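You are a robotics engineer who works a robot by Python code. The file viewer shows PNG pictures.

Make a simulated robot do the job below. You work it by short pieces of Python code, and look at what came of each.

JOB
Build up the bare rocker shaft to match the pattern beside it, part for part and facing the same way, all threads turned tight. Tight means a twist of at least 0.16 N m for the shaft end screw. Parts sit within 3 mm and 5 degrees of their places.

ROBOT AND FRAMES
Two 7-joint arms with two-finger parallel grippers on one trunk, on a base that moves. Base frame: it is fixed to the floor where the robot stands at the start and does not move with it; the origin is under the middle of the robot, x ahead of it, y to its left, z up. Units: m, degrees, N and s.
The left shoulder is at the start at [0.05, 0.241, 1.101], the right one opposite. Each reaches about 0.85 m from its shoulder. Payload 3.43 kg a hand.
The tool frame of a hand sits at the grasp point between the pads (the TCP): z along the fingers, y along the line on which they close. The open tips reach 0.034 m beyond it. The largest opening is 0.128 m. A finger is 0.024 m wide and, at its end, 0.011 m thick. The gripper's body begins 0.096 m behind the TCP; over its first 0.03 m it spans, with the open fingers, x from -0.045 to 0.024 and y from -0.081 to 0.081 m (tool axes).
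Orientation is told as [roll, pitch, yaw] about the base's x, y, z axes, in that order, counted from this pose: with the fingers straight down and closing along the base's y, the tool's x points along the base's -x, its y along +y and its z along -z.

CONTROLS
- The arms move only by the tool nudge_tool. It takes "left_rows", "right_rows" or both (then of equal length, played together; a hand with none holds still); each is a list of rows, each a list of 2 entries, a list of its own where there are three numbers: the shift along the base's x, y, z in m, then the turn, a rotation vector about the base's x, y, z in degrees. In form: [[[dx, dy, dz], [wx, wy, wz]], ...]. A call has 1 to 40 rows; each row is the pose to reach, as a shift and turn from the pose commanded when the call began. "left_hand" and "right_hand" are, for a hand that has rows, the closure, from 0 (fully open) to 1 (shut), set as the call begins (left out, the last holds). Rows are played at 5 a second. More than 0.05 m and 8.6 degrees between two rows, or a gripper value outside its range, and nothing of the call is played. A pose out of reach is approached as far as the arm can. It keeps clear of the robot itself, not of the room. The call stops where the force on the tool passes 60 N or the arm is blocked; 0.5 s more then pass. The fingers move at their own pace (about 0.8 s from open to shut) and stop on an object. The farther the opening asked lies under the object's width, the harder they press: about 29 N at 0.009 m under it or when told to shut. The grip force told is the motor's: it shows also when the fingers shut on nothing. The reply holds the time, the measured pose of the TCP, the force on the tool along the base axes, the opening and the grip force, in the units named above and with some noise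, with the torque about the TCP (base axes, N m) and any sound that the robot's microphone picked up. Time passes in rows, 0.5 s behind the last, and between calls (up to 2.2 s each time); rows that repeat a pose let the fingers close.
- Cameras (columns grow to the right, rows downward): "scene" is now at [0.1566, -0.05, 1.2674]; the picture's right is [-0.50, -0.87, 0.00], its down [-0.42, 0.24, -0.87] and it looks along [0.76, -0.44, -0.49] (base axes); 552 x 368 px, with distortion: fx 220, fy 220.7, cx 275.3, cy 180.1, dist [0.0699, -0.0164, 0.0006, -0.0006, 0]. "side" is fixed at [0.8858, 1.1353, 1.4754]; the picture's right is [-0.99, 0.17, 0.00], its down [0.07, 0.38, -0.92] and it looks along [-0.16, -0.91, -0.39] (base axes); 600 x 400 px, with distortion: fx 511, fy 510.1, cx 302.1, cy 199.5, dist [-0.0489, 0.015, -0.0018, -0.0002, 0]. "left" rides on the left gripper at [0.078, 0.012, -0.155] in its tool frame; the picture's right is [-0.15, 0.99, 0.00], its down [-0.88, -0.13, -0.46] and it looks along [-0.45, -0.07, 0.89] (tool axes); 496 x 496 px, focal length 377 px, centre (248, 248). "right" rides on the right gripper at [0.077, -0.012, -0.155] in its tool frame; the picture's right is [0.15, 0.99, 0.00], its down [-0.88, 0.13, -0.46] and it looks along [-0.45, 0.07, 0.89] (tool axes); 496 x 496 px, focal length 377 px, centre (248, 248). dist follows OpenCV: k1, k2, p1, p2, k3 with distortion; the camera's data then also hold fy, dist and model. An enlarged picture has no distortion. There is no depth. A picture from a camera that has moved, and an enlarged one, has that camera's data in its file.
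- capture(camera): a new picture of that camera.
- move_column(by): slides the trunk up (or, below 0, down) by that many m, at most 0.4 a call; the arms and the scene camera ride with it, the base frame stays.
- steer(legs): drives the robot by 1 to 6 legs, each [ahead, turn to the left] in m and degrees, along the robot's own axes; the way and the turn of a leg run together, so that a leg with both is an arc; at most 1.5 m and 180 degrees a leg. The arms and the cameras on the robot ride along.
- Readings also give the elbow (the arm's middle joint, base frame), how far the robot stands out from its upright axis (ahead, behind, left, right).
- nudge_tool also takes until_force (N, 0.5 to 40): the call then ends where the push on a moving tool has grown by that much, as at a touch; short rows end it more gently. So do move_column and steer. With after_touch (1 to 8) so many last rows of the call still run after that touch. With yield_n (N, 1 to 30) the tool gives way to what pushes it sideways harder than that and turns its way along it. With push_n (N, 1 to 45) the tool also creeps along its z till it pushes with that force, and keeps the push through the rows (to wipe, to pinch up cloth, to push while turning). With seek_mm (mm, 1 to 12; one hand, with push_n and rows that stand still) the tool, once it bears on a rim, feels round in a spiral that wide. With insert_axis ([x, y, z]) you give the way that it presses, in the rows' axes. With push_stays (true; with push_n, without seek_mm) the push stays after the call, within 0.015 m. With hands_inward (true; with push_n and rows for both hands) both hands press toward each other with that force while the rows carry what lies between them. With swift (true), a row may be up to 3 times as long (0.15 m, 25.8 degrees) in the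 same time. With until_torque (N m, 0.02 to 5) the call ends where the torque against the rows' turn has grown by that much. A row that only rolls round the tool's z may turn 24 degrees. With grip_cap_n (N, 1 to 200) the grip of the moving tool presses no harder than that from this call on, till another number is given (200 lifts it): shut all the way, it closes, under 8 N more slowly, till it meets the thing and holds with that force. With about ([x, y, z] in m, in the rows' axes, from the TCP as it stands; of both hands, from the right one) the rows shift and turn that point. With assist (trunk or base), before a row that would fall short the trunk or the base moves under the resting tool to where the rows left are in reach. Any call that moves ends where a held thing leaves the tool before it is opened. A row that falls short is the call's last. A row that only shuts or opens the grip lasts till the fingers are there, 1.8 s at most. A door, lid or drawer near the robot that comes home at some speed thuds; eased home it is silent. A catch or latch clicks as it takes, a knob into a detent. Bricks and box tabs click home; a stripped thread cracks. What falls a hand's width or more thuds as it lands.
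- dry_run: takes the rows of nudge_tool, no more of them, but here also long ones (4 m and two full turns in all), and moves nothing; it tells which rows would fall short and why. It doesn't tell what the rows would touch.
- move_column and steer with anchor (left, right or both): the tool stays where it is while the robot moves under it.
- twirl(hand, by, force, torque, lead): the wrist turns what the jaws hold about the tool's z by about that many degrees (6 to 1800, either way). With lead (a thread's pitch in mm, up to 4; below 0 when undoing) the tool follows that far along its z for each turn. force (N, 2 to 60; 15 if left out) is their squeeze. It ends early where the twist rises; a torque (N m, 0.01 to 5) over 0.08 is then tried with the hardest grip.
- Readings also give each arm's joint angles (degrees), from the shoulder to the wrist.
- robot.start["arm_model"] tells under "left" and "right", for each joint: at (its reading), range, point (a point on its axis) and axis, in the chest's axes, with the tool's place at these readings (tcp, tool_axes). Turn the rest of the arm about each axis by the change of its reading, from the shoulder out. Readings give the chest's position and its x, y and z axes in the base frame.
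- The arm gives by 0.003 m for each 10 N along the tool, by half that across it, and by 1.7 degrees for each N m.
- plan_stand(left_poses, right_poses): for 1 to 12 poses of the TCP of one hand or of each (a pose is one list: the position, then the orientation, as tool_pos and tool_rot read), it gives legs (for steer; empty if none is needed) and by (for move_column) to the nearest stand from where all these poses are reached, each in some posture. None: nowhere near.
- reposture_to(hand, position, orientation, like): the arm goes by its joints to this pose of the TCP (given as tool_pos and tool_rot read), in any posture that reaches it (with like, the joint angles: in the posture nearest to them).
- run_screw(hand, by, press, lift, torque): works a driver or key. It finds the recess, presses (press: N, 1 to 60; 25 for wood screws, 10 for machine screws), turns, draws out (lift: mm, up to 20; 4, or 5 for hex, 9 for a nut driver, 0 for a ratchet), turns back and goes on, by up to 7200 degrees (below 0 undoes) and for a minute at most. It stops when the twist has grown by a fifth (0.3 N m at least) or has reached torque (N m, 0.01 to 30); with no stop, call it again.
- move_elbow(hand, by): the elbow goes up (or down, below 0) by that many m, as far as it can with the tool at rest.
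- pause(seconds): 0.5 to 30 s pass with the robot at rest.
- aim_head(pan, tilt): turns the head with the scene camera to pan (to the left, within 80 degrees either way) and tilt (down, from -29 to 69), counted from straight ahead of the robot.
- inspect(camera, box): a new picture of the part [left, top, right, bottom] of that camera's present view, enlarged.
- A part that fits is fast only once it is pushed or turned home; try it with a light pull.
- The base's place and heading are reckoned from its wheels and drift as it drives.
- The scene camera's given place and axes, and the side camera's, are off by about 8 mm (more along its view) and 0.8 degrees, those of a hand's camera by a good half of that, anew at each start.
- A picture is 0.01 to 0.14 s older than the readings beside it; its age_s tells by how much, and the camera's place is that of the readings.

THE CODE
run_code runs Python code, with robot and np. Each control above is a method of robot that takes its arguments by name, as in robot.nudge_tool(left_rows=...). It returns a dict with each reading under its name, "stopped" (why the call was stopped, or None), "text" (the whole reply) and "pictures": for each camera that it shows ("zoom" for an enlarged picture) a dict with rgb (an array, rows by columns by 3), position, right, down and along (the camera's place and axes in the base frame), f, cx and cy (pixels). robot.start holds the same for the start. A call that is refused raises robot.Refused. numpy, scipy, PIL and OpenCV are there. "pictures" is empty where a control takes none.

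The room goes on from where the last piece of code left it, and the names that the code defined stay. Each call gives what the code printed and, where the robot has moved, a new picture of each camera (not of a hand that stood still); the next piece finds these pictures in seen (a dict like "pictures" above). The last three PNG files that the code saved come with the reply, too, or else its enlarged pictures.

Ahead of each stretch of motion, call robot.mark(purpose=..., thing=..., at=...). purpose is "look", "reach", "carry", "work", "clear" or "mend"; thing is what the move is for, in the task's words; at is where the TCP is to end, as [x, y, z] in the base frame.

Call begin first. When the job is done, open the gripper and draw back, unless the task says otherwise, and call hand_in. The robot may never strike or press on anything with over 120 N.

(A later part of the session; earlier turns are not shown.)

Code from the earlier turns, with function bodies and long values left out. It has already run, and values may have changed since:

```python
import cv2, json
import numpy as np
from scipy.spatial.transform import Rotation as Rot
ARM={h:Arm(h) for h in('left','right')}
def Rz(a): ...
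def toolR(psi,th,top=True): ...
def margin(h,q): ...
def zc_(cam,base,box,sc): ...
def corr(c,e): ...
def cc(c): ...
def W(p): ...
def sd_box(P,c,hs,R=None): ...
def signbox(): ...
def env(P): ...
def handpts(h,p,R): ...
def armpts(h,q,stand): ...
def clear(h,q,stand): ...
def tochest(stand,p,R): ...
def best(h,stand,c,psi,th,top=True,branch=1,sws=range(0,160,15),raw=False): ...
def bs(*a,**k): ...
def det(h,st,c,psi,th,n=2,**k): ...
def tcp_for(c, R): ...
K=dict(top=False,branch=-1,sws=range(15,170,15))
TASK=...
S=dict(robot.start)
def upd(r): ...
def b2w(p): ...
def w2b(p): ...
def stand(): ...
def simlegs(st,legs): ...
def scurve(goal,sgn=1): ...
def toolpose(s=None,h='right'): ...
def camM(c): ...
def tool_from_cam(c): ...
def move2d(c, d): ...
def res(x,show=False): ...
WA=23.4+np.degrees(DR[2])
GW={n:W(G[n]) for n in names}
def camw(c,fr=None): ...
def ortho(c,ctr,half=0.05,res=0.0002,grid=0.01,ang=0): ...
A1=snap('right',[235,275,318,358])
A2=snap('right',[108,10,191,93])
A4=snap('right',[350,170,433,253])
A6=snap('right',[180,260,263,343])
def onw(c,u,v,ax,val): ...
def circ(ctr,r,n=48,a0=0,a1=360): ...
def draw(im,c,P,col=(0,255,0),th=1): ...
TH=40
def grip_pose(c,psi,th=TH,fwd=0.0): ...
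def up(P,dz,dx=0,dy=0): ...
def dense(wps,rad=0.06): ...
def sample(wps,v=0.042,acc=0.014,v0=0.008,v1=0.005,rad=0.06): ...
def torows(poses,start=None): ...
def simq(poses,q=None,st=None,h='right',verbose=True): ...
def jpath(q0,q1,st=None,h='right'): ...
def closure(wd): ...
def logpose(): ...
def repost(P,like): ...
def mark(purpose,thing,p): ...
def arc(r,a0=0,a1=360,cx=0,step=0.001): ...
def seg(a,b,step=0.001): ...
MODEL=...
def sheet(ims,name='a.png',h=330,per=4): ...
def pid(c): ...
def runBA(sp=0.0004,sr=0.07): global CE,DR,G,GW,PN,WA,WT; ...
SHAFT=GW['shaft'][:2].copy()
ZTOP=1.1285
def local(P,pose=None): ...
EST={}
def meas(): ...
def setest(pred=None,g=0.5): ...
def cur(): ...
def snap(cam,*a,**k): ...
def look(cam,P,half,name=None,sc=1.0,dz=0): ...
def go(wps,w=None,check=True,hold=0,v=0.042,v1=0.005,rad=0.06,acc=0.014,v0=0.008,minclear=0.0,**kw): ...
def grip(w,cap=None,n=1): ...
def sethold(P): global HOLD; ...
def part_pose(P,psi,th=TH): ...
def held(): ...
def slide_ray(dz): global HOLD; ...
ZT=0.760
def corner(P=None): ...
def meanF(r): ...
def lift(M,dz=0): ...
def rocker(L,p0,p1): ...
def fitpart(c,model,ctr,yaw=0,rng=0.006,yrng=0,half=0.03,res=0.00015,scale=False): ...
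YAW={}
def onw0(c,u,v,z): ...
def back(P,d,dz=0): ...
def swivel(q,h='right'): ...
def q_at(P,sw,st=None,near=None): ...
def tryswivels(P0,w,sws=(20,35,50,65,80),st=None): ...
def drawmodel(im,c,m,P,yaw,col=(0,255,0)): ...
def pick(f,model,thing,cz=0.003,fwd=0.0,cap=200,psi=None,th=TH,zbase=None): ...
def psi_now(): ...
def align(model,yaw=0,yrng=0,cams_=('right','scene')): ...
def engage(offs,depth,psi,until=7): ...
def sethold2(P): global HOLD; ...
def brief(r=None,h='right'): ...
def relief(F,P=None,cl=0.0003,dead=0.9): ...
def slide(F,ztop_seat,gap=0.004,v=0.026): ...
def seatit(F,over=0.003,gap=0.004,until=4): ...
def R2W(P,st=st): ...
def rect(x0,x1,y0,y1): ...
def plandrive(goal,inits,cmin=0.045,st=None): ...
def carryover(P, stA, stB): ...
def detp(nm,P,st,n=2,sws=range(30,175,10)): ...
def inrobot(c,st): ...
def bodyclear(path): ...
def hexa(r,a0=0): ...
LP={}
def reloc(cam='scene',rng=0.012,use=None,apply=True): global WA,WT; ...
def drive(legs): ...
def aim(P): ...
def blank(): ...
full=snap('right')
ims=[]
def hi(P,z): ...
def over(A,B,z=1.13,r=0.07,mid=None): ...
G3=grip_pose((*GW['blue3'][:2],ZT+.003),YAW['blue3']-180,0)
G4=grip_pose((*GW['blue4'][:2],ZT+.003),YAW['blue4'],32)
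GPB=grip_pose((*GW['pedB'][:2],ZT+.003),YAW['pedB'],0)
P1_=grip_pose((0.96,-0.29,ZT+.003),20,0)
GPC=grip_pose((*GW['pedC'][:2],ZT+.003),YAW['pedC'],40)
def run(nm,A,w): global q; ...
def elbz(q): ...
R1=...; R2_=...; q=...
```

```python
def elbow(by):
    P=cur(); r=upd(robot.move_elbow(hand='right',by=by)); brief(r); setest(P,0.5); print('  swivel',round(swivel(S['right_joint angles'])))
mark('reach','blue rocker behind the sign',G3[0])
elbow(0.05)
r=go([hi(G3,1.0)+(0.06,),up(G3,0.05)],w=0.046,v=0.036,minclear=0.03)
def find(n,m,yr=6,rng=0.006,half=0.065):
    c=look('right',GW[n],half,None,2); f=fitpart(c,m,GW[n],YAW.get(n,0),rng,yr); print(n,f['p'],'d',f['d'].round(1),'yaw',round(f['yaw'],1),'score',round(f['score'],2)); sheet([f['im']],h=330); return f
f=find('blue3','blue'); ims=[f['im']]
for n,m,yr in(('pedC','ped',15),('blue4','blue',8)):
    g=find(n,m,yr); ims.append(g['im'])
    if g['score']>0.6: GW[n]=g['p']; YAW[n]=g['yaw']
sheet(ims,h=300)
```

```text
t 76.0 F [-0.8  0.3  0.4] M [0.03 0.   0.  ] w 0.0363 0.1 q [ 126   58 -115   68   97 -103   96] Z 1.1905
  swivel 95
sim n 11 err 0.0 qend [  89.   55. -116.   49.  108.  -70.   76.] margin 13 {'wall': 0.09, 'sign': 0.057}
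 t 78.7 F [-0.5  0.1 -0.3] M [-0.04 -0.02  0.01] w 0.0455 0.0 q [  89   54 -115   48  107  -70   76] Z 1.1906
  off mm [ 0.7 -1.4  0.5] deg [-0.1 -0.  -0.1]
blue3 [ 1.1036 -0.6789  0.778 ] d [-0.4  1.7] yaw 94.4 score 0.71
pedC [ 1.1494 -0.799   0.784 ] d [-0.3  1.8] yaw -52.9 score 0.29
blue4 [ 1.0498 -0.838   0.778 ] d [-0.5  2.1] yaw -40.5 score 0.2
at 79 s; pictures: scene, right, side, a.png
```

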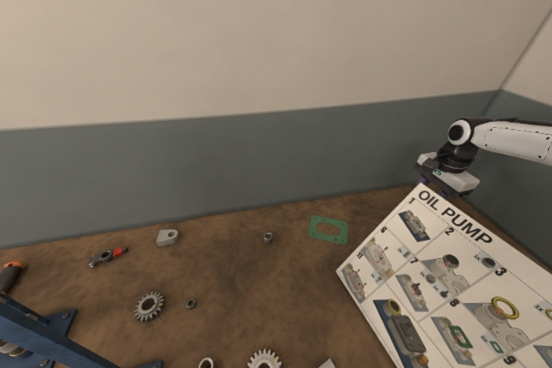

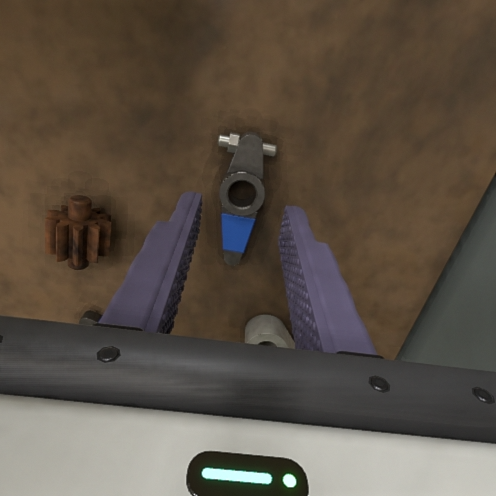

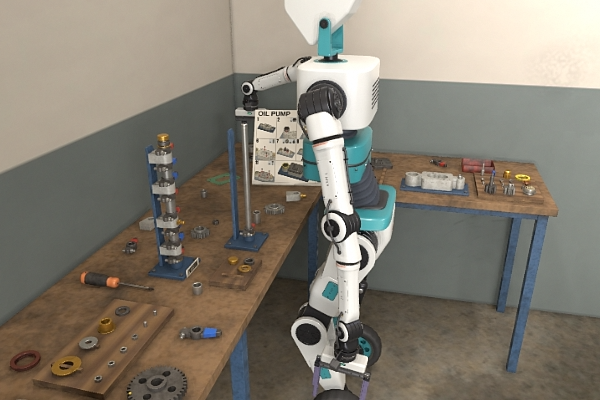

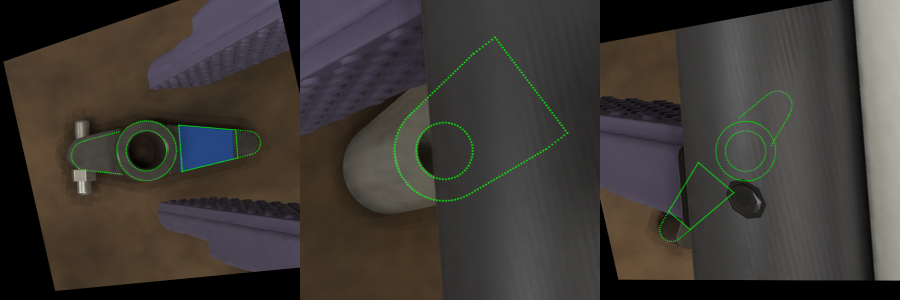

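```python
MODEL['blue']=rocker(.057,.018,.045)
def pick(f,model,thing,cz=0.003,fwd=0.0,cap=200,psi=None,th=TH,zbase=None):
    psi=f['yaw'] if psi is None else psi
    Gp=grip_pose((*f['p'][:2],(ZT if zbase is None else zbase)+cz),psi,th,fwd); mark('reach',thing,Gp[0]); P0=cur()
    r=go([up(Gp,0.6*(P0[0][2]-Gp[0][2]))+(0.01,),Gp],v=0.018,v1=0.003,minclear=0.01)
    if r['stopped'] or np.linalg.norm(S['right_contact_force'])>5: print('CONTACT'); return None
    grip(0,cap=cap)
    c=look('right',f['p'],0.06,None,2); g=fitpart(c,model,f['p'],f['yaw'],0.004,5 if model in('red','blue','ped') else 0)
    print('held at',local(g['p']) if th>3 else (g['p']-cur()[0]).round(4),'yaw',round(g['yaw'],1),'psi',round(psi_now(),1),'score',round(g['score'],2)); sethold(g['p']); g['dy']=g['yaw']-psi_now(); sheet([cv2.flip(c['rgb'],-1),g['im']],h=300); return g
def setdown(w,T,thing,wopen,until=4):
    """w: way points, T: pose at which the part would stand on the bench"""
    mark('carry',thing,T[0]); go(w+[up(T,0.005)],v=0.036,minclear=0.025)
    r=go([up(T,-0.004)],v=0.003,v0=0.003,v1=0.003,until_force=until,check=False); print('  part',held().round(4))
    mark('clear',thing,up(T,0.06)[0]); P=held(); grip(wopen); return P
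g=pick(f,'blue','blue rocker behind the sign',psi=f['yaw']-180,th=0)
if g and abs(S['right_grip_width']-0.0296)<0.002:
    P0=cur(); R1=part_pose((1.035,-0.17,ZT+0.018),-88,0)
    GW['blue3']=setdown([hi(P0,1.0)+(0.08,),(np.array([1.13,-0.48,1.03]),P0[1],0.08),hi(R1,0.95)+(0.08,)],R1,'blue rocker to the free bench, to be gripped from the side',0.046); YAW['blue3']=psi_now()+g['dy']
```

```text
sim n 4 err 0.0 qend [  82.   51. -114.   43.  110.  -65.   74.] margin 32 {'wall': 0.09, 'sign': 0.061}
 t 80.1 F [-0.3  0.8  0.1] M [ 0.01  0.03 -0.01] w 0.0455 0.0 q [  81   52 -113   44  109  -66   74] Z 1.1906
  off mm [-0.3  0.1 -0.3] deg [ 0.1 -0.1 -0. ]
 t 81.0 F [-0.7  0.5  0.2] M [-0.01 -0.03 -0.01] w 0.0295 29.0 q [  81   52 -113   44  109  -65   74] Z 1.1906
held at [-0.0002 -0.002  -0.0186] yaw 94.9 psi -85.6 score 0.7
sim n 26 err 0.0 qend [  89.   11. -118.   85.   92.  -62.  162.] margin 10 {'wall': 0.071, 'sign': 0.056, 'self': 0.075}
 t 86.8 F [ 0.1 -0.2 -1.8] M [ 0.02 -0.02  0.  ] w 0.0295 28.5 q [  90   10 -120   85   94  -60  161] Z 1.1902
  off mm [-0.2  0.2 -0.7] deg [0.  0.  0.2]
stopped: stopped in row 3 (right hand): the force on the tool changed by as much as was asked; the commanded pose now lies on the row's line, as far along as the tool got ["stopped in row 3 (right hand): the force on the tool changed by as much as was asked; the commanded pose now lies on the row's line, as far along as the tool got"]
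 t 87.9 F [ 0.  -0.1 -2.5] M [0.01 0.02 0.02] w 0.0295 29.0 q [  90   10 -120   84   93  -60  161] Z 1.1902
  off mm [-0.  -0.1  5. ] deg [0.1 0.1 0.3]
  part [ 1.035 -0.17   0.779]
 t 88.5 F [ 0.3 -0.1  0.7] M [0.   0.02 0.  ] w 0.0453 0.0 q [  90   10 -120   84   93  -60  161] Z 1.1903
at 89 s; pictures: scene, right, side, a.png
```

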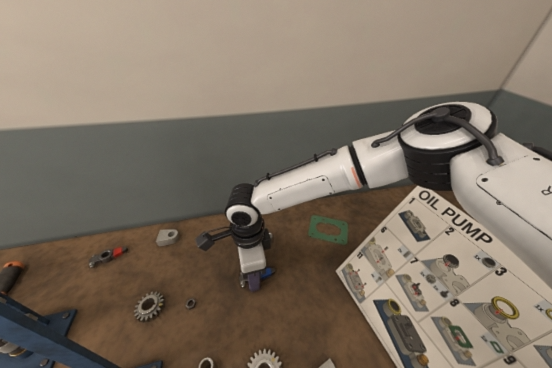

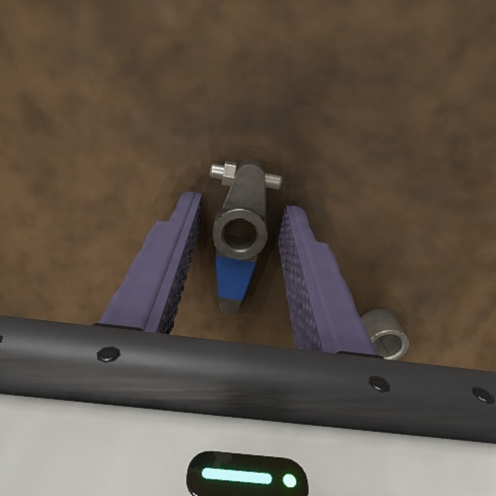

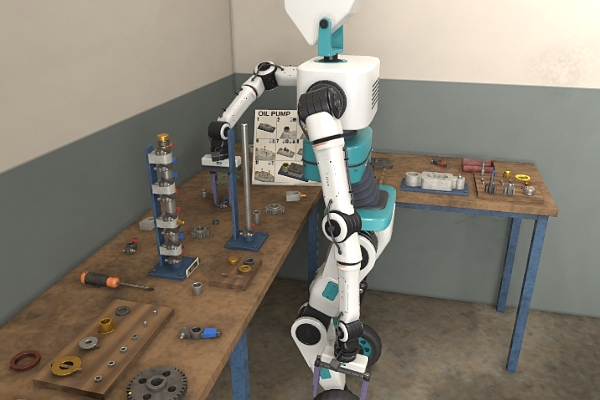

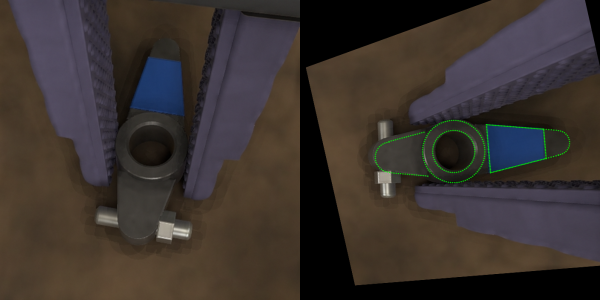

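```python
def brief(r=None,h='right'):
    if r is not None:
        extra=[l for l in r['text'].split('\n') if l.split(':')[0] not in robot.start and 'joints allow' not in l and 'mean force' not in l and l!=r['stopped']]
        if r['stopped'] or extra: print('stopped:',(r['stopped'] or '')[:110],extra)
    print(' t',S['time_s'],'F',(Rz(WA)@np.array(S[h+'_contact_force'])).round(1),'M',(Rz(WA)@np.array(S[h+'_moment'])).round(2),'w',S[h+'_grip_width'],S[h+'_gripper_force'],'q',np.round(S[h+'_joint angles']).astype(int),'Z',S['chest position'][2])
P0=cur(); q=None
G4=grip_pose((*GW['blue4'][:2],ZT+.003),YAW['blue4'],25)
w4=[hi(P0,0.98)+(0.08,),(np.array([1.11,-0.50,1.07]),toolR(-62,12,False),0.1),hi(G4,1.0)+(0.1,),up(G4,0.05)]
run('to blue4',P0,w4+[G4])
R2_=grip_pose((0.96,-0.15,ZT+.003),60,25)
wr=lambda A,B:[hi(A,1.08)+(0.10,),(np.array([1.08,-0.5,1.12]),toolR(5,25,False),0.1),hi(B,1.06)+(0.1,)]
Qs=run(' R2',G4,wr(G4,R2_)+[R2_])
mark('reach','blue rocker by the wall',G4[0]); r=go(w4,v=0.038,minclear=0.03)
f=find('blue4','blue',8); g=find('pedC','ped',15); sheet([f['im'],g['im']],h=300)
```

```text
to blue4 sim n 28 err 0.0 qend [  88.   73. -130.   57.  108.  -31.   15.] margin 11 {'wall': 0.038, 'sign': 0.097, 'self': 0.075}
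 R2 sim n 32 err 0.0 qend [  89.   26. -125.  117.   48.  -41.   52.] margin 16 {'wall': 0.038, 'sign': 0.087}
sim n 29 err 0.0 qend [  99.   78. -130.   63.   99.  -40.   19.] margin 11 {'wall': 0.038, 'self': 0.075}
 t 94.8 F [-0.9 -0.   0.1] M [0.04 0.04 0.  ] w 0.0453 0.2 q [  93   78 -122   63   96  -41   19] Z 1.19
  off mm [-0.5 -0.3 -1.2] deg [ 0.1 -0.1 -0.1]
blue4 [ 1.0522 -0.8399  0.778 ] d [1.9 0.2] yaw -29.9 score 0.77
pedC [ 1.1514 -0.8007  0.784 ] d [1.7 0.1] yaw -55.5 score 0.65
at 95 s; pictures: scene, right, side, a.png
```

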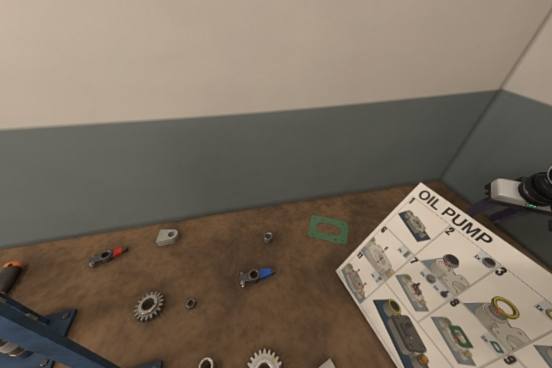

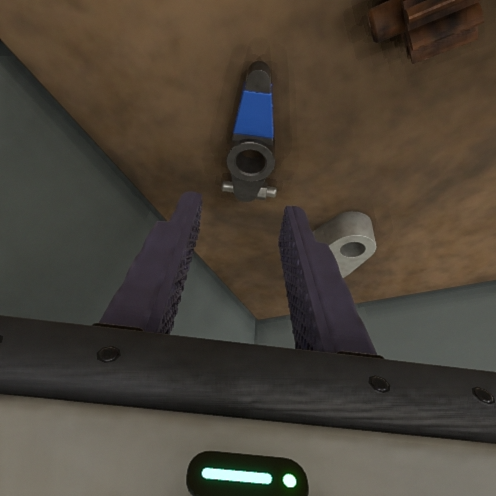

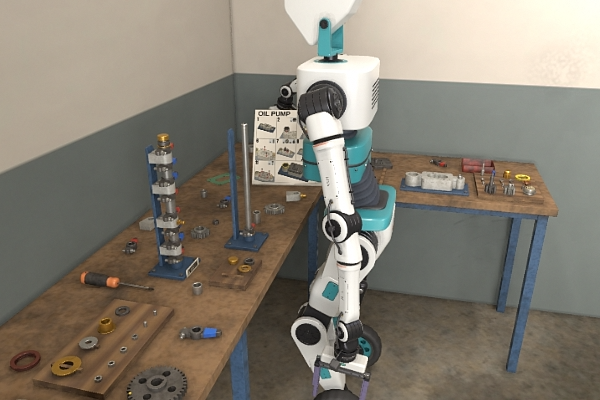

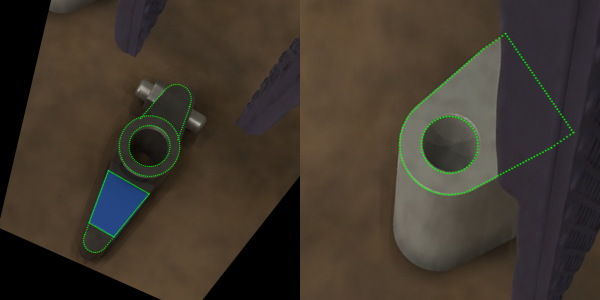

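```python
GW['pedC']=g['p']; YAW['pedC']=g['yaw']
g=pick(f,'blue','blue rocker by the wall',th=25)
if g and abs(S['right_grip_width']-0.0296)<0.002:
    P0=cur(); R2_=part_pose((0.955,-0.14,ZT+0.018),60,25)
    GW['blue4']=setdown(wr(P0,R2_),R2_,'blue rocker to the free bench, within reach of the shaft',0.052); YAW['blue4']=psi_now()+g['dy']
P0=cur(); q=None
GPB=grip_pose((*GW['pedB'][:2],ZT+.003),YAW['pedB'],0)
run('to pedB',P0,[hi(P0,1.08)+(0.1,),(np.array([0.98,-0.50,1.10]),toolR(95,5,False),0.1),hi(GPB,1.09)+(0.06,),GPB])
for y in(20,60):
  P1_=grip_pose((0.96,-0.28,ZT+.003),y,0); q0=q
  Qs=run('P1',GPB,[hi(GPB,1.10)+(0.06,),(np.array([1.0,-0.55,1.11]),toolR((y+126)/2,0,False),0.1),hi(P1_,1.08)+(0.08,),P1_]); q=q0
print(np.round(Qs[::4]))
```

```text
sim n 4 err 0.0 qend [  83.   74. -122.   56.  108.  -33.    9.] margin 25 {'wall': 0.036, 'sign': 0.091}
 t 96.0 F [-0.8  0.2  0.3] M [ 0.01 -0.01  0.01] w 0.0453 0.1 q [  82   74 -120   56  106  -33   10] Z 1.19
  off mm [0.2 0.4 0.2] deg [ 0.1 -0.  -0.1]
 t 97.1 F [-0.8 -0.2 -0.8] M [ 0.01 -0.05 -0.06] w 0.0296 28.8 q [  82   74 -120   56  107  -33   10] Z 1.19
held at [-2.6 -0.2 14.6] yaw -29.8 psi -30.0 score 0.77
sim n 36 err 0.0 qend [  84.   27. -118.  117.   49.  -47.   48.] margin 17 {'wall': 0.037, 'sign': 0.065}
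 t 104.8 F [ 0.2  0.2 -2.3] M [ 0.03  0.03 -0.02] w 0.0296 28.8 q [  82   26 -117  117   49  -48   47] Z 1.1902
  off mm [0.7 0.5 0.5] deg [-0.  -0.1  0.1]
stopped: stopped in row 4 (right hand): the force on the tool changed by as much as was asked; the commanded pose now l []
 t 106.2 F [-0.1  0.6 -2.3] M [-0.    0.01  0.  ] w 0.0296 28.7 q [  82   26 -117  116   48  -48   47] Z 1.1902
  off mm [-0.2  0.1  4.8] deg [-0.1 -0.1 -0. ]
  part [ 0.9549 -0.1399  0.7788]
 t 106.9 F [-1.3 -1.  -0.3] M [-0.03  0.01 -0.02] w 0.0511 0.2 q [  82   26 -117  116   48  -48   47] Z 1.1903
to pedB sim n 31 err 0.0 qend [  82.  108. -114.  101.   86.  -58. -132.] margin 0 {'sign': 0.065}
P1 sim n 30 err 0.0507 qend [-66. 147.  32. 121.  85. -35.  60.] margin 0 {'sign': 0.068}
P1 sim n 29 err 0.0507 qend [-66. 147.  32. 121.  85. -35.  20.] margin 0 {'sign': 0.069}
[[  82.  109. -112.  103.   86.  -61. -132.]
 [  86.  117.  -87.  109.   92.  -89. -134.]
 [  85.  106.  -59.  105.   99. -115. -119.]
 [  -6.  114.   16.  103.  115.  -93.  -82.]
 [ -21.  136.   28.  111.  130.  -75.  -43.]
 [ -42.  147.   50.  118.  123.  -67.    3.]
 [ -66.  147.   47.  120.   95.  -54.   18.]
 [ -66.  147.   32.  121.   85.  -35.   20.]]
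at 107 s; pictures: scene, right, side, a.png
```

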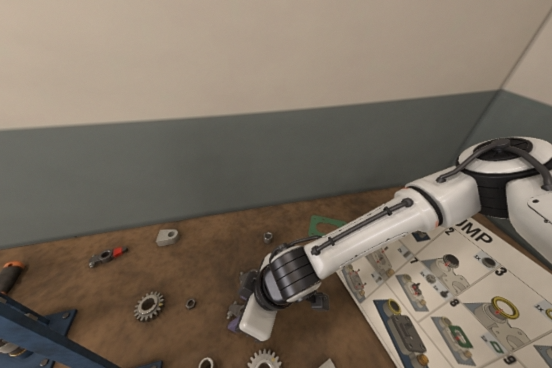

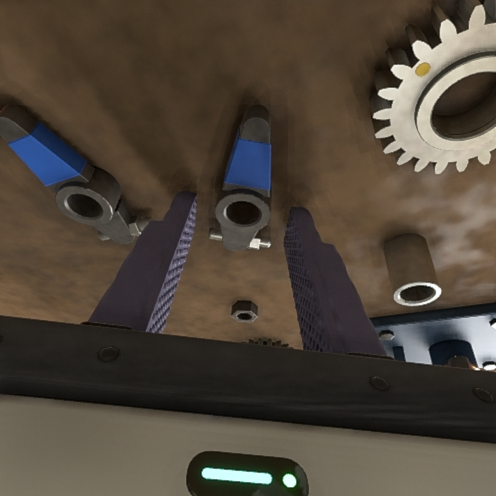

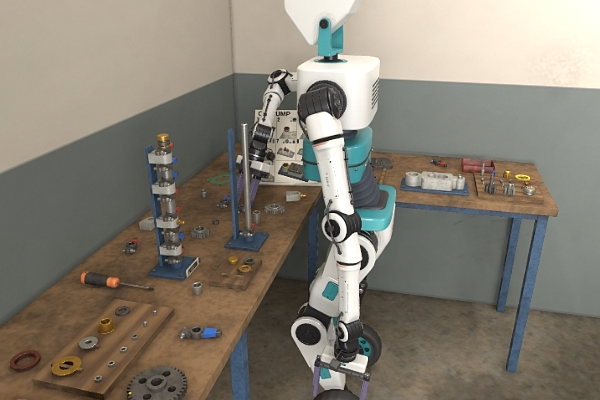

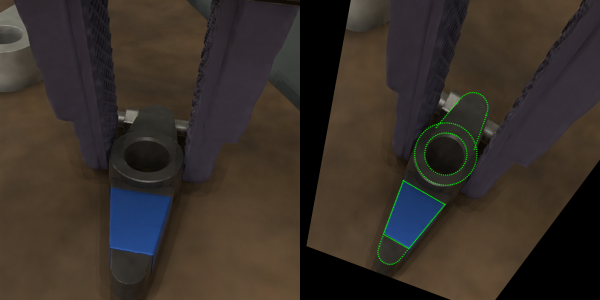

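```python
def lean(psi,az,ang):
    a=np.radians(az); return Rot.from_rotvec(np.radians(ang)*np.array([np.sin(a),-np.cos(a),0])).as_matrix()@toolR(psi,0,False)
print(lean(0,0,30)[:,2])
P0=cur(); q=None
GPB=grip_pose((*GW['pedB'][:2],ZT+.003),YAW['pedB'],0)
wB=[hi(P0,1.0)+(0.08,),(np.array([1.04,-0.40,1.11]),lean(75,0,22),0.08),(np.array([0.97,-0.72,1.10]),lean(110,-45,20),0.1),hi(GPB,0.95)+(0.06,),up(GPB,0.05)]
Qs=run('to pedB',P0,wB+[GPB]); print(np.round(Qs[::4]))
P1_=grip_pose((0.97,-0.285,ZT+.003),25,0)
wB2=lambda A,B:[hi(A,0.95)+(0.06,),(np.array([0.97,-0.72,1.115]),lean(110,-45,22),0.1),(np.array([1.06,-0.42,1.12]),lean(60,0,22),0.08),hi(B,0.95)+(0.06,)]
Qs=run('P1',GPB,wB2(GPB,P1_)+[P1_]); print(np.round(Qs[::4]))
GPC=grip_pose((*GW['pedC'][:2],ZT+.003),YAW['pedC'],38)
wC=[hi(P1_,0.95)+(0.06,),(np.array([1.10,-0.45,1.10]),lean(-5,-10,22),0.08),hi(GPC,1.06)+(0.1,),up(GPC,0.05)]
Qs=run('to pedC',P1_,wC+[GPC])
```

```text
[ 0.5    0.    -0.866]
to pedB sim n 31 err 0.0 qend [ 125.  121. -136.  101.   70.  -80. -137.] margin 9 {'sign': 0.027}
[[  84.   27. -116.  118.   50.  -49.   47.]
 [ 103.   32. -106.  127.   77.  -56.   39.]
 [ 118.   49. -103.  126.   96.  -72.   10.]
 [ 125.   64. -104.  119.   95.  -86.  -24.]
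 [ 129.   82. -106.  112.   89.  -98.  -66.]
 [ 130.   98. -106.  105.   79. -104. -109.]
 [ 125.  118. -109.  109.   78. -105. -132.]
 [ 124.  122. -131.  104.   71.  -84. -137.]]
P1 sim n 28 err 0.0 qend [  90.   35. -121.  110.   79.  -61.   53.] margin 9 {'sign': 0.031}
[[ 125.  121. -133.  103.   70.  -82. -137.]
 [ 124.  118. -108.  109.   78. -105. -132.]
 [ 130.   98. -104.  105.   78. -105. -109.]
 [ 129.   80. -105.  109.   89.  -99.  -60.]
 [ 124.   62. -105.  114.   95.  -87.   -9.]
 [ 113.   46. -110.  119.   97.  -80.   36.]
 [  96.   37. -118.  115.   84.  -66.   52.]]
to pedC sim n 26 err 0.0 qend [  82.   55. -125.   54.   65.  -37.   83.] margin 22 {'bench': 0.093, 'wall': 0.086, 'sign': 0.051}
at 107 s; pictures: none, as the robot has not moved
```

```python
_clear0=clear
FP=np.array([[0,y,z,0.016] for y in(-0.028,0.028) for z in(0.022,-0.01,-0.045,-0.08)]+[[0,0,0.02,0.04]])
def clear(h,q,st):
    d=_clear0(h,q,st); p,R=ARM[h].fk(q); P=(p+FP[:,:3]@R.T)@Rz(st[2]).T+[st[0],st[1],st[3]]; e=env(P)
    for k in('wall','sign','pattern'): d[k]=min(d[k],(e[k]-FP[:,3]).min())
    return d
for zz,xx,ln in((1.0,1.13,8),(1.03,1.12,12)):
    q=None
    wB=[hi(P0,0.95)+(0.08,),(np.array([xx,-0.42,zz]),lean(75,0,ln),0.08),(np.array([xx-0.02,-0.70,zz]),lean(100,-45,ln),0.1),hi(GPB,0.95)+(0.08,),up(GPB,0.05)]
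    Qs=run('to pedB',P0,wB+[GPB]); print(np.round(Qs[::5]))
    wB2=lambda A,B:[hi(A,0.95)+(0.08,),(np.array([xx-0.02,-0.70,zz]),lean(100,-45,ln),0.1),(np.array([xx,-0.42,zz]),lean(60,0,ln),0.08),hi(B,0.92)+(0.06,)]
    Qs=run('P1',GPB,wB2(GPB,P1_)+[P1_])
```

```text
to pedB sim n 31 err 0.0 qend [ 120.  119. -134.  101.   72.  -76. -135.] margin 13 {'wall': 0.082, 'sign': 0.038}
[[  84.   27. -116.  118.   50.  -49.   47.]
 [ 106.   39. -110.  122.   87.  -58.   19.]
 [ 111.   48. -112.   97.   99.  -74.  -27.]
 [ 112.   59. -115.   78.   97.  -82.  -73.]
 [ 118.   85. -116.   87.   89.  -88. -109.]
 [ 119.  119. -112.  109.   78.  -98. -135.]
 [ 120.  119. -134.  101.   72.  -76. -135.]]
P1 sim n 27 err 0.0 qend [  96.   31. -128.  110.   82.  -55.   55.] margin 15 {'wall': 0.078, 'sign': 0.041}
to pedB sim n 31 err 0.0 qend [ 123.  120. -135.  101.   71.  -78. -136.] margin 12 {'wall': 0.099, 'sign': 0.031}
[[  84.   27. -116.  118.   50.  -49.   47.]
 [ 107.   39. -109.  123.   86.  -58.   21.]
 [ 114.   50. -111.  102.   98.  -75.  -24.]
 [ 116.   62. -114.   84.   94.  -83.  -69.]
 [ 122.   87. -116.   90.   86.  -91. -107.]
 [ 121.  120. -113.  109.   77.  -99. -135.]
 [ 123.  120. -135.  101.   71.  -78. -136.]]
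P1 sim n 28 err 0.0 qend [  95.   32. -127.  110.   81.  -57.   54.] margin 14 {'wall': 0.095, 'sign': 0.031}
at 107 s; pictures: none, as the robot has not moved
```

```python
zz,xx,ln=1.0,1.13,8
wB=[hi(P0,0.95)+(0.08,),(np.array([xx,-0.42,zz]),lean(75,0,ln),0.08),(np.array([xx-0.02,-0.70,zz]),lean(100,-45,ln),0.1),hi(GPB,0.95)+(0.08,),up(GPB,0.055)]
mark('reach','pedestal behind the sign',GPB[0]); r=go(wB,w=0.054,v=0.038,minclear=0.03)
print({k:round(float(v),3) for k,v in clear('right',np.array(S['right_joint angles']),stand()).items()})
f=find('pedB','ped',6)
```

```text
sim n 32 err 0.0 qend [ 118.  120. -123.  106.   75.  -86. -136.] margin 14 {'wall': 0.081, 'sign': 0.039}
 t 113.7 F [ 0.7 -0.4 -0.3] M [ 0.01  0.03 -0.02] w 0.0547 0.1 q [ 114  119 -122  106   76  -84 -134] Z 1.1901
  off mm [-2.3 -0.2  2.1] deg [-0.   0.  -0.3]
{'bench': 0.189, 'wall': 0.137, 'sign': 0.059, 'shaft': 0.436, 'pattern': 0.625, 'pump': 0.26, 'self': 0.176}
pedB [ 0.8061 -0.7204  0.784 ] d [ 0.3 -0.7] yaw 125.8 score 0.98
at 114 s; pictures: scene, right, side, a.png
```

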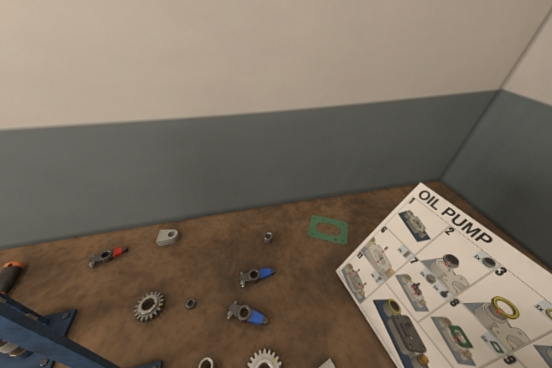

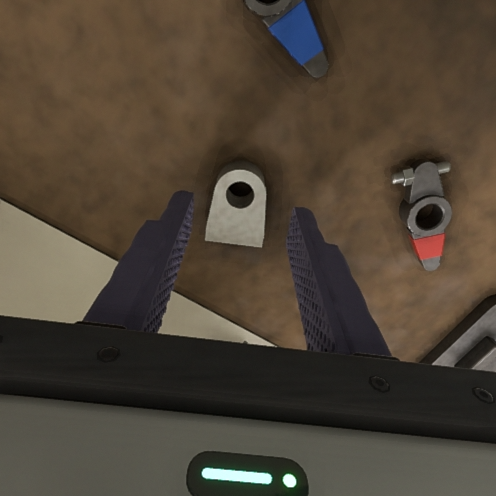

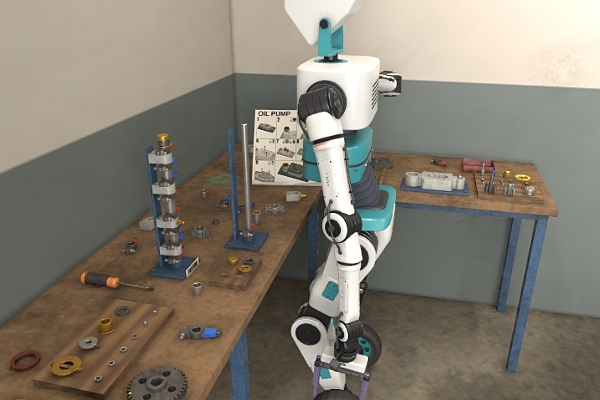

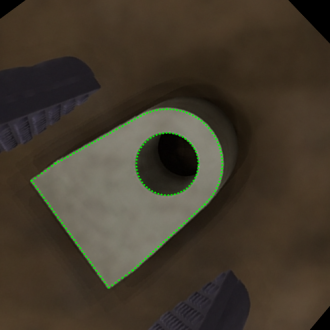

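```python
g=pick(f,'ped','pedestal behind the sign',th=0,fwd=0.021,cz=0.005)
if g and abs(S['right_grip_width']-0.039)<0.003:
    P0=cur(); P1_=part_pose((0.955,-0.29,ZT+0.024),20,0)
    GW['pedB']=setdown(wB2(P0,P1_),P1_,'pedestal to the free bench, to be gripped from its round end',0.054); YAW['pedB']=psi_now()+g['dy']
    P0=cur(); q=None; GPC=grip_pose((*GW['pedC'][:2],ZT+.003),YAW['pedC'],40,-0.004)
    wC=[hi(P0,0.92)+(0.06,),(np.array([1.13,-0.45,1.07]),lean(-10,-20,22),0.08),hi(GPC,1.02)+(0.1,),up(GPC,0.05)]
    run('to pedC',P0,wC+[GPC])
```

```text
sim n 5 err 0.0 qend [ 115.  120. -132.  106.   72.  -75. -133.] margin 15 {'sign': 0.036}
 t 115.1 F [ 0.1 -0.9 -0.1] M [-0.    0.01  0.02] w 0.0547 0.1 q [ 115  119 -133  106   72  -75 -133] Z 1.1901
  off mm [ 0.2 -1.1 -3.3] deg [-0.  -0.1  0.3]
 t 116.1 F [ 0.2 -0.7  0.2] M [-0.06 -0.01 -0.02] w 0.0394 28.7 q [ 115  119 -133  106   72  -74 -133] Z 1.1901
held at [ 0.0126 -0.017  -0.0117] yaw 126.1 psi 126.1 score 1.0
sim n 31 err 0.0 qend [  92.   33. -123.  109.   81.  -60.   58.] margin 16 {'wall': 0.079, 'sign': 0.039}
 t 122.7 F [ 0.9 -0.3 -1.4] M [-0.01 -0.   -0.03] w 0.0394 29.0 q [  92   32 -122  109   81  -60   58] Z 1.1905
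  off mm [-0.   1.6  0.3] deg [-0.   0.1  0.1]
stopped: stopped in row 4 (right hand): the force on the tool changed by as much as was asked; the commanded pose now l []
 t 124.1 F [-0.5 -0.4  0.5] M [-0.01 -0.03 -0.02] w 0.0394 29.3 q [  91   33 -122  108   80  -60   58] Z 1.1904
  off mm [2.1 0.7 4.7] deg [-0.1  0.   0.1]
  part [ 0.9571 -0.2894  0.7848]
 t 124.9 F [-0.8 -0.2 -0.2] M [ 0.   -0.01  0.  ] w 0.0548 0.2 q [  91   33 -122  108   80  -60   58] Z 1.1905
to pedC sim n 25 err 0.0 qend [  84.   56. -129.   58.   59.  -37.   91.] margin 18 {'bench': 0.086, 'wall': 0.088, 'sign': 0.047}
at 125 s; pictures: scene, right, side, a.png
```

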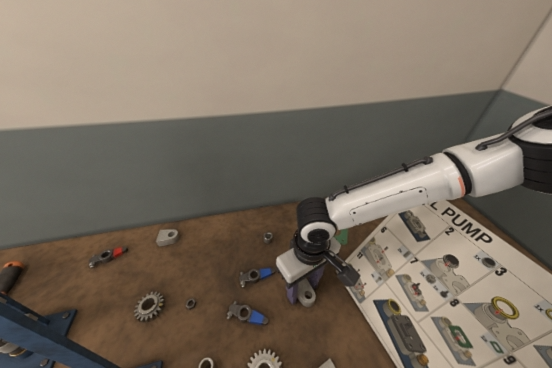

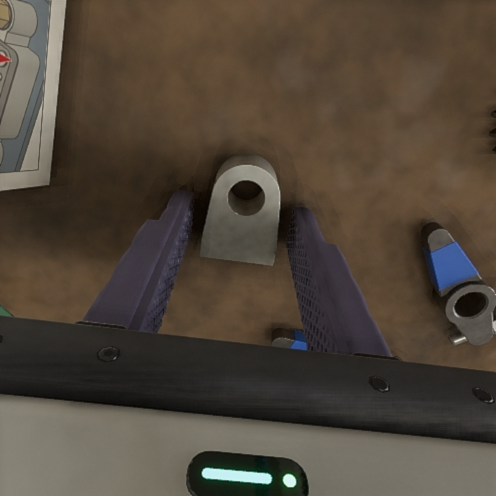

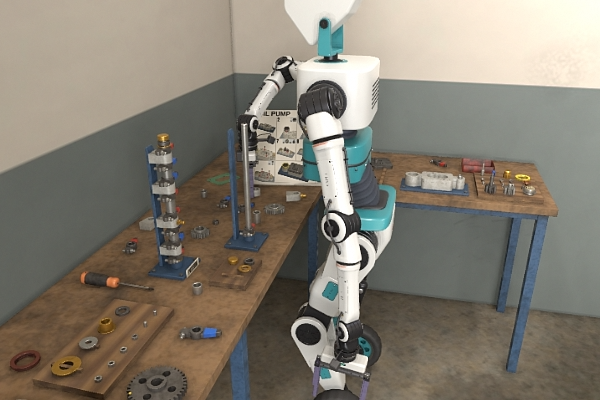

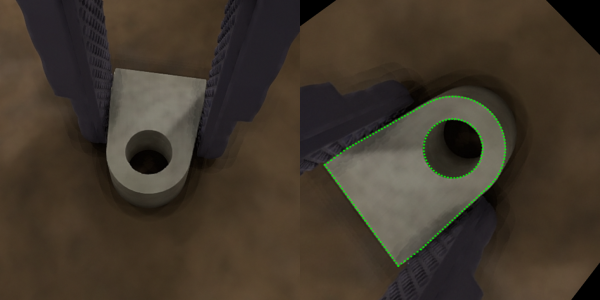

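```python
def meas():
    c=robot.capture(camera='right')['pictures']['right']; pc,Rc=tool_from_cam(c); p,R=toolpose()
    pf,Rf=ARM['right'].fk(np.array(S['right_joint angles'])); Ax=Rot.from_matrix(np.array(S['chest axes']).T).as_matrix(); pf=Ax@pf+np.array(S['chest position'])
    ML.append((pc-p,pf-p)); return 0.4*pc+0.35*p+0.25*pf,Rot.from_matrix([Rc,R,Ax@Rf]).mean().as_matrix()
ML=[]
def setest(pred=None,g=0.3,gz=None):
    p,R=meas()
    if pred is not None:
        pp,Rp=w2b(pred[0]),Rz(-WA)@pred[1]; d=p-pp
        if np.linalg.norm(d[:2])<0.006 and(gz or abs(d[2])<0.006):
            p=pp+d*np.array([g,g,gz or g]); R=Rot.from_rotvec(g*Rot.from_matrix(R@Rp.T).as_rotvec()).as_matrix()@Rp
        else: print('  (pose reset, off by',(d*1000).round(1),')')
    EST.update(p=p,R=R)
def go(wps,w=None,check=True,hold=0,v=0.042,v1=0.005,rad=0.06,acc=0.014,v0=0.008,minclear=0.0,**kw):
    st0=cur(); ps=sample([st0]+list(wps),v=v,v1=v1,rad=rad,acc=acc,v0=v0); rows=torows(ps)
    if check:
        Qs=simq(ps); d=robot.dry_run(right_rows=rows[:40])
        if 'every row is in reach' not in d['text']: raise RuntimeError('DRY '+d['text'])
        wc=min(min(v for k,v in clear('right',q,stand()).items() if k!='self') for q in Qs)
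        if wc<minclear: raise RuntimeError('clearance %.3f'%wc)
    rows=rows+[rows[-1]]*hold
    if w is not None: kw['right_hand']=closure(w)
    r=upd(robot.nudge_tool(right_rows=rows,**kw)); brief(r)
    if r['stopped']: setest(ps[-1],0.4,1.0)
    elif any(k in kw for k in('yield_n','push_n')): setest(ps[-1],0.7)
    else: setest(ps[-1],0.3 if np.linalg.norm(ps[-1][0]-st0[0])<0.1 else 0.45)
    print('  off mm',((cur()[0]-ps[-1][0])*1000).round(1),'deg',Rot.from_matrix(cur()[1]@ps[-1][1].T).as_rotvec(degrees=True).round(1))
    return r
setest(cur(),0.4)
mark('reach','pedestal in the corner',GPC[0]); r=go(wC,v=0.038,minclear=0.03)
f=find('pedC','ped',6); print(ML[-2:])
```

```text
sim n 26 err 0.0 qend [  92.   60. -129.   65.   59.  -43.   87.] margin 18 {'wall': 0.088, 'sign': 0.065}
 t 130.5 F [-0.3 -0.1  0. ] M [-0.02  0.03 -0.01] w 0.0548 0.0 q [  88   61 -122   65   57  -44   86] Z 1.1904
  off mm [ 0.  -0.3 -0.4] deg [ 0.  -0.1  0.1]
pedC [ 1.1506 -0.8007  0.784 ] d [-0.9 -0. ] yaw -56.2 score 0.71
[(array([-0.0008,  0.    ,  0.0011]), array([0.0002, 0.0018, 0.0009])), (array([-0.0005,  0.0014,  0.0018]), array([0.0003, 0.0027, 0.0003]))]
at 131 s; pictures: scene, right, side, a.png
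```

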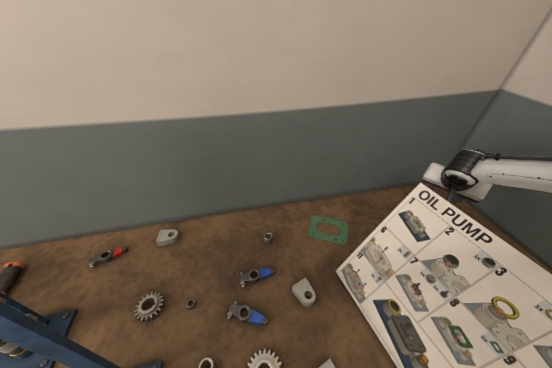

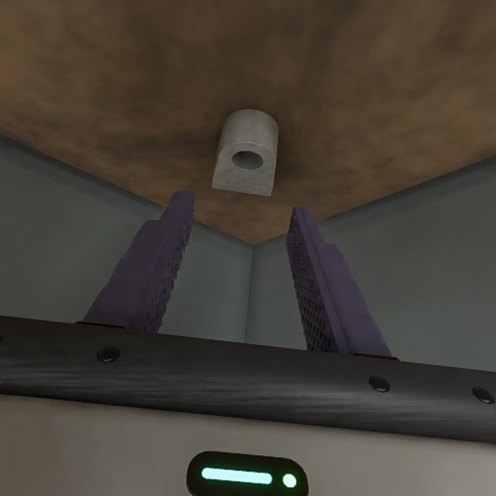

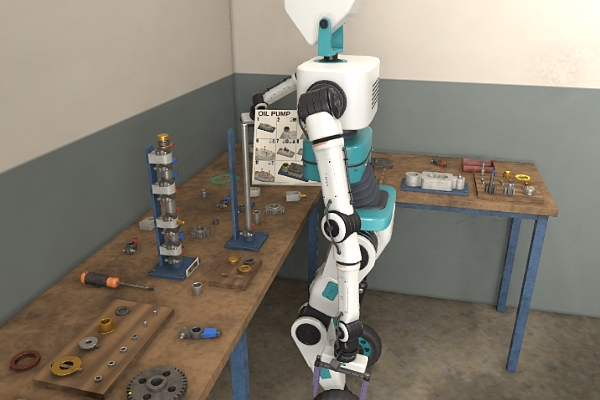

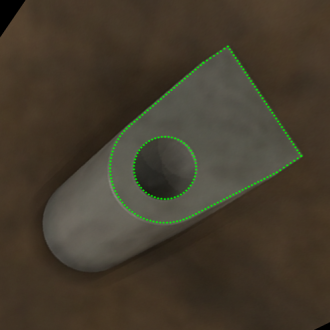

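```python
g=pick(f,'ped','pedestal in the corner',fwd=-0.002)
TASK.update({'blue3':[((*GW['blue3'][:2],0.769),YAW['blue3'])],'blue4':[((*GW['blue4'][:2],0.769),YAW['blue4'])],'pedB':[((*GW['pedB'][:2],0.769),YAW['pedB'])],'oil':[((0.80,-0.285,0.769),17)],'lsp':[((0.877,-0.061,0.769),25)],'redD':[((0.295,-0.812,0.769),-47)],'blu2':[((0.876,-0.814,0.769),-9)]})
def tcp_for(c,R): return np.array(c)-np.array([0,0,0.006])-0.034*R[:,2]-0.012*R[:,0]
keys=['side','front','diag','blue3','blue4','pedB','sp2','lsp','oil','redC','redD','blu2']
print(' '*22,' '.join('%5s'%k for k in keys))
for st in [(0.335,-0.10,25),(0.335,-0.10,18),(0.335,-0.10,3),(0.36,-0.10,25),(0.36,-0.10,3),(0.34,-0.07,20),(0.34,-0.07,0)]:
    print('%22s'%str(st),' '.join('%5d'%min(bs('right',st+(1.19,),c,psi,40,**K) for c,psi in TASK[k]) for k in keys),round(bodyclear([st]),3))
```

```text
sim n 4 err 0.0 qend [  81.   56. -123.   57.   57.  -39.   90.] margin 24 {'bench': 0.086, 'wall': 0.087, 'sign': 0.046}
 t 131.8 F [ 0.6 -0.1 -0.4] M [-0.03  0.06  0.  ] w 0.0548 0.1 q [  80   56 -121   57   57  -40   89] Z 1.1904
  off mm [ 0.2 -0.3  0.7] deg [-0. -0. -0.]
 t 132.9 F [0.5 0.2 0.4] M [-0.02 -0.05 -0.02] w 0.0368 29.3 q [  80   56 -121   57   57  -40   89] Z 1.1904
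held at [-2.3 -0.4 19.7] yaw -56.0 psi -56.3 score 0.85
                        side front  diag blue3 blue4  pedB   sp2   lsp   oil  redC  redD  blu2
     (0.335, -0.1, 25)    29    28    30    23    43    35    51    29     8    40    18    12 0.052
     (0.335, -0.1, 18)    29    23    30   -99    45    39    45    35    11    43    21    28 0.054
      (0.335, -0.1, 3)    26     5    28   -99    49    44   -99    43    20    46    29    33 0.071
      (0.36, -0.1, 25)    29    26    26    40    43    30    53    26     5    38    16    12 0.052
       (0.36, -0.1, 3)    29     5    29   -99    46    45    21    44    16    44    30    35 0.071
     (0.34, -0.07, 20)    29    27    29   -99    51    38    49    30    10    43    19     9 0.083
      (0.34, -0.07, 0)    27     8    30   -99    48    51   -99    45    22    52    35   -99 0.106
at 133 s; pictures: scene, right, side, a.png
```

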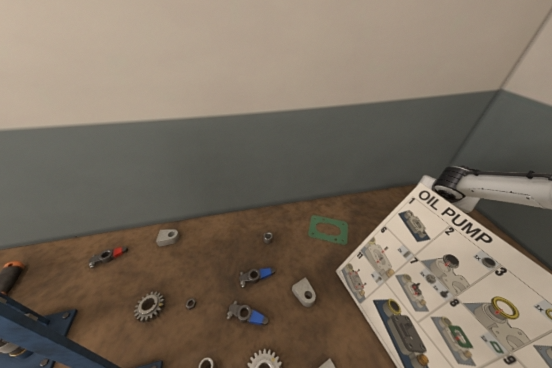

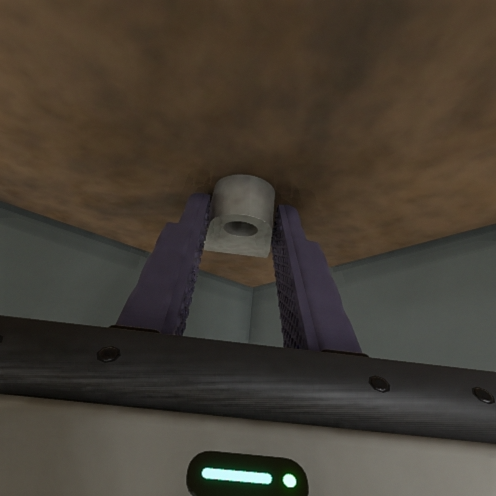

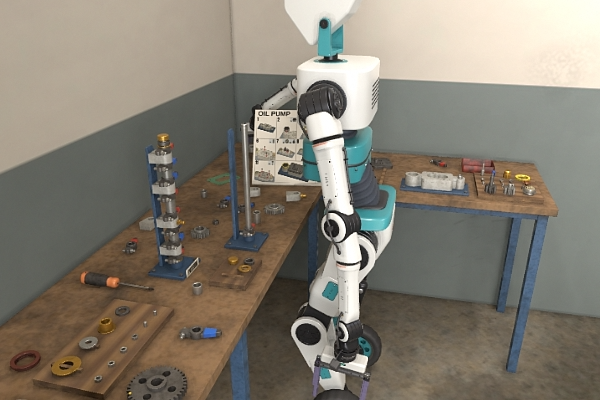

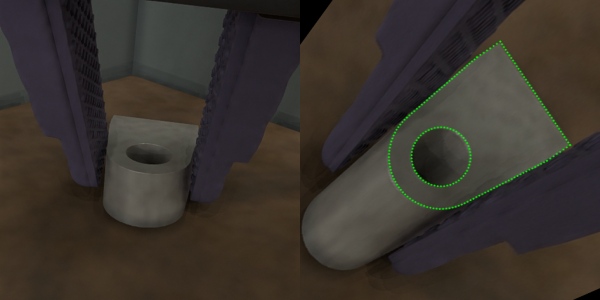

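```python
S0_={}
for n,c,m,P,y in[('ped',A2,'ped',(0.8004,-0.2853,0.784),17),('ped',A6,'ped',(1.2038,0.0445,0.784),85),('red',A1,'red',(1.1809,0.2054,0.778),103.6),('washer',A4,'washer',GW['w2']+[0,0,.0009],0),('collar',A4,'collar',GW['collar']+[0,0,.001],0)]:
    f_=fitpart(c,m,P,y,0.0012,1.5 if y else 0,scale=True); print(n,round(f_['s'],4),end='; ')
c=look('right',held(),0.06,None,2); f_=fitpart(c,'ped',held(),g['yaw'],0.0012,1.5,scale=True); print('held',f_['s'])
M2=(0.345,-0.10,22); st2=M2+(stand()[3],)
DY=g['dy']; psi=-DY; HH=0.024
A=part_pose((*SHAFT,ZTOP+HH+0.05),psi); AC=carryover(A,st2,stand()); print(AC[0])
P0=cur(); q=None
w=[hi(P0,1.0)+(0.08,),(np.array([1.15,-0.62,1.14]),toolR(-45,40,False),0.1),AC]
Qs=run('lift',P0,w); Qs=simq(sample([A,part_pose((*SHAFT,0.833),psi)]),q,st2); print(np.round(Qs[::4]))
legsM2=plandrive(M2,[[[-0.25,-16],[0,38]]],cmin=0.04)
```

```text
ped 1.0043; ped 1.0139; red 1.0078; washer 0.9998; collar 1.005; held 1.0020245103777055
[ 1.1143 -0.1531  1.2166]
lift sim n 24 err 0.0 qend [125.   5. -94.  82.  85. -99.  95.] margin 16 {'wall': 0.08, 'sign': 0.053, 'self': 0.045}
sim n 12 err 0.0 qend [  91.   -1. -122.   87.   54.  -78.  125.] margin 17 {'shaft': 0.034, 'self': 0.046}
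[[ 124.    6.  -95.   84.   84.  -98.   96.]
 [ 112.    5. -105.   95.   73.  -89.  111.]
 [  97.    1. -118.   92.   59.  -81.  123.]]
legs [[-0.239, -15.6], [-0.003, 37.7]] end [ 0.3453 -0.0999 22.0197] clear 0.039
at 133 s; pictures: 391_zoom.png
```

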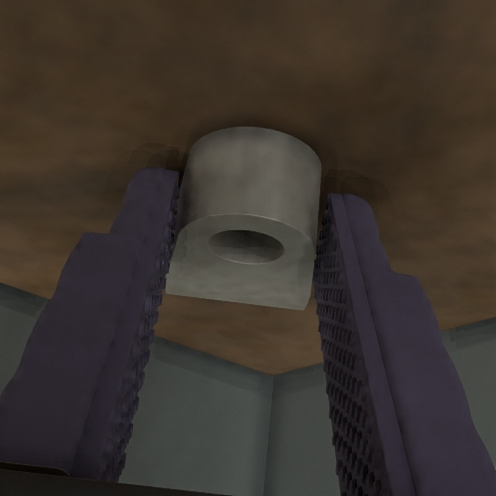

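```python
seat=0.8092
mark('carry','pedestal onto the rocker shaft',part_pose((*SHAFT,seat+HH),psi)[0])
r=go(w,v=0.038,minclear=0.03)
drive([[-0.24,-15.6],[0,37.6]]); 
for n in('spacer2',): LP[n]=LP[n]
reloc(); print(held()); blank()
```

```text
sim n 26 err 0.0 qend [125.   5. -94.  82.  85. -99.  95.] margin 16 {'wall': 0.08, 'sign': 0.053, 'self': 0.045}
 t 138.6 F [ 0.6 -0.2 -1.2] M [ 0.    0.07 -0.04] w 0.0368 29.0 q [125   4 -94  82  85 -99  94] Z 1.1904
  off mm [-1.   0.9 -0.4] deg [-0.1  0.1  0.1]
 t 142.2 F [ 0.6 -0.2 -0.6] M [ 0.02  0.02 -0.01] w 0.0368 28.6 q [125   5 -94  83  84 -99  95] Z 1.1905
 stand [ 0.342 -0.101 20.42   1.19 ]
reloc turn 0.24 shift at shaft mm [0.3 3.6] {'shaft': 0.5, 'sFL': 0.3, 'sFR': 0.2, 'sBL': 0.5, 'sBR': 0.1, 'pFR': 0.6, 'pBR': 0.2, 'gear': 0.4, 'lspacer': 0.0, 'spacer1': 0.2, 'spacer2': 0.3, 'collar': 0.4, 'w2': 0.4, 'pedoil': 0.2}
 stand [ 0.343 -0.1   20.662  1.19 ]
[0.8511 0.0744 1.2024]
at 142 s; pictures: scene, right, left, side, a.png
```

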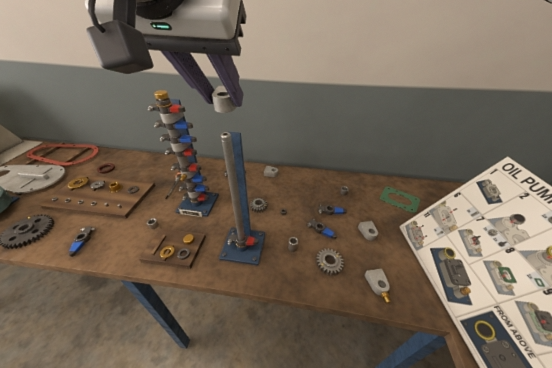

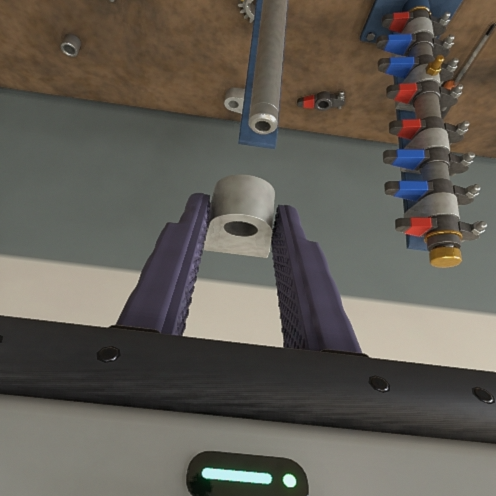

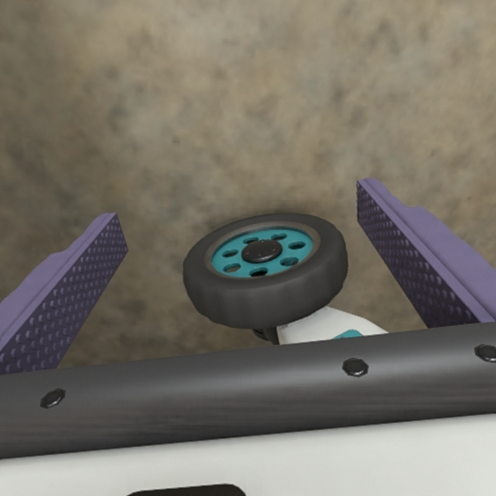

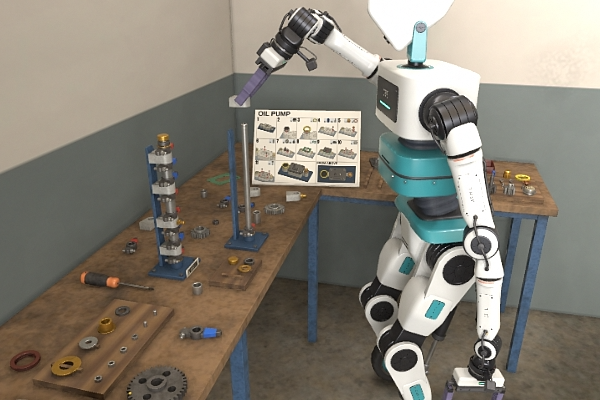

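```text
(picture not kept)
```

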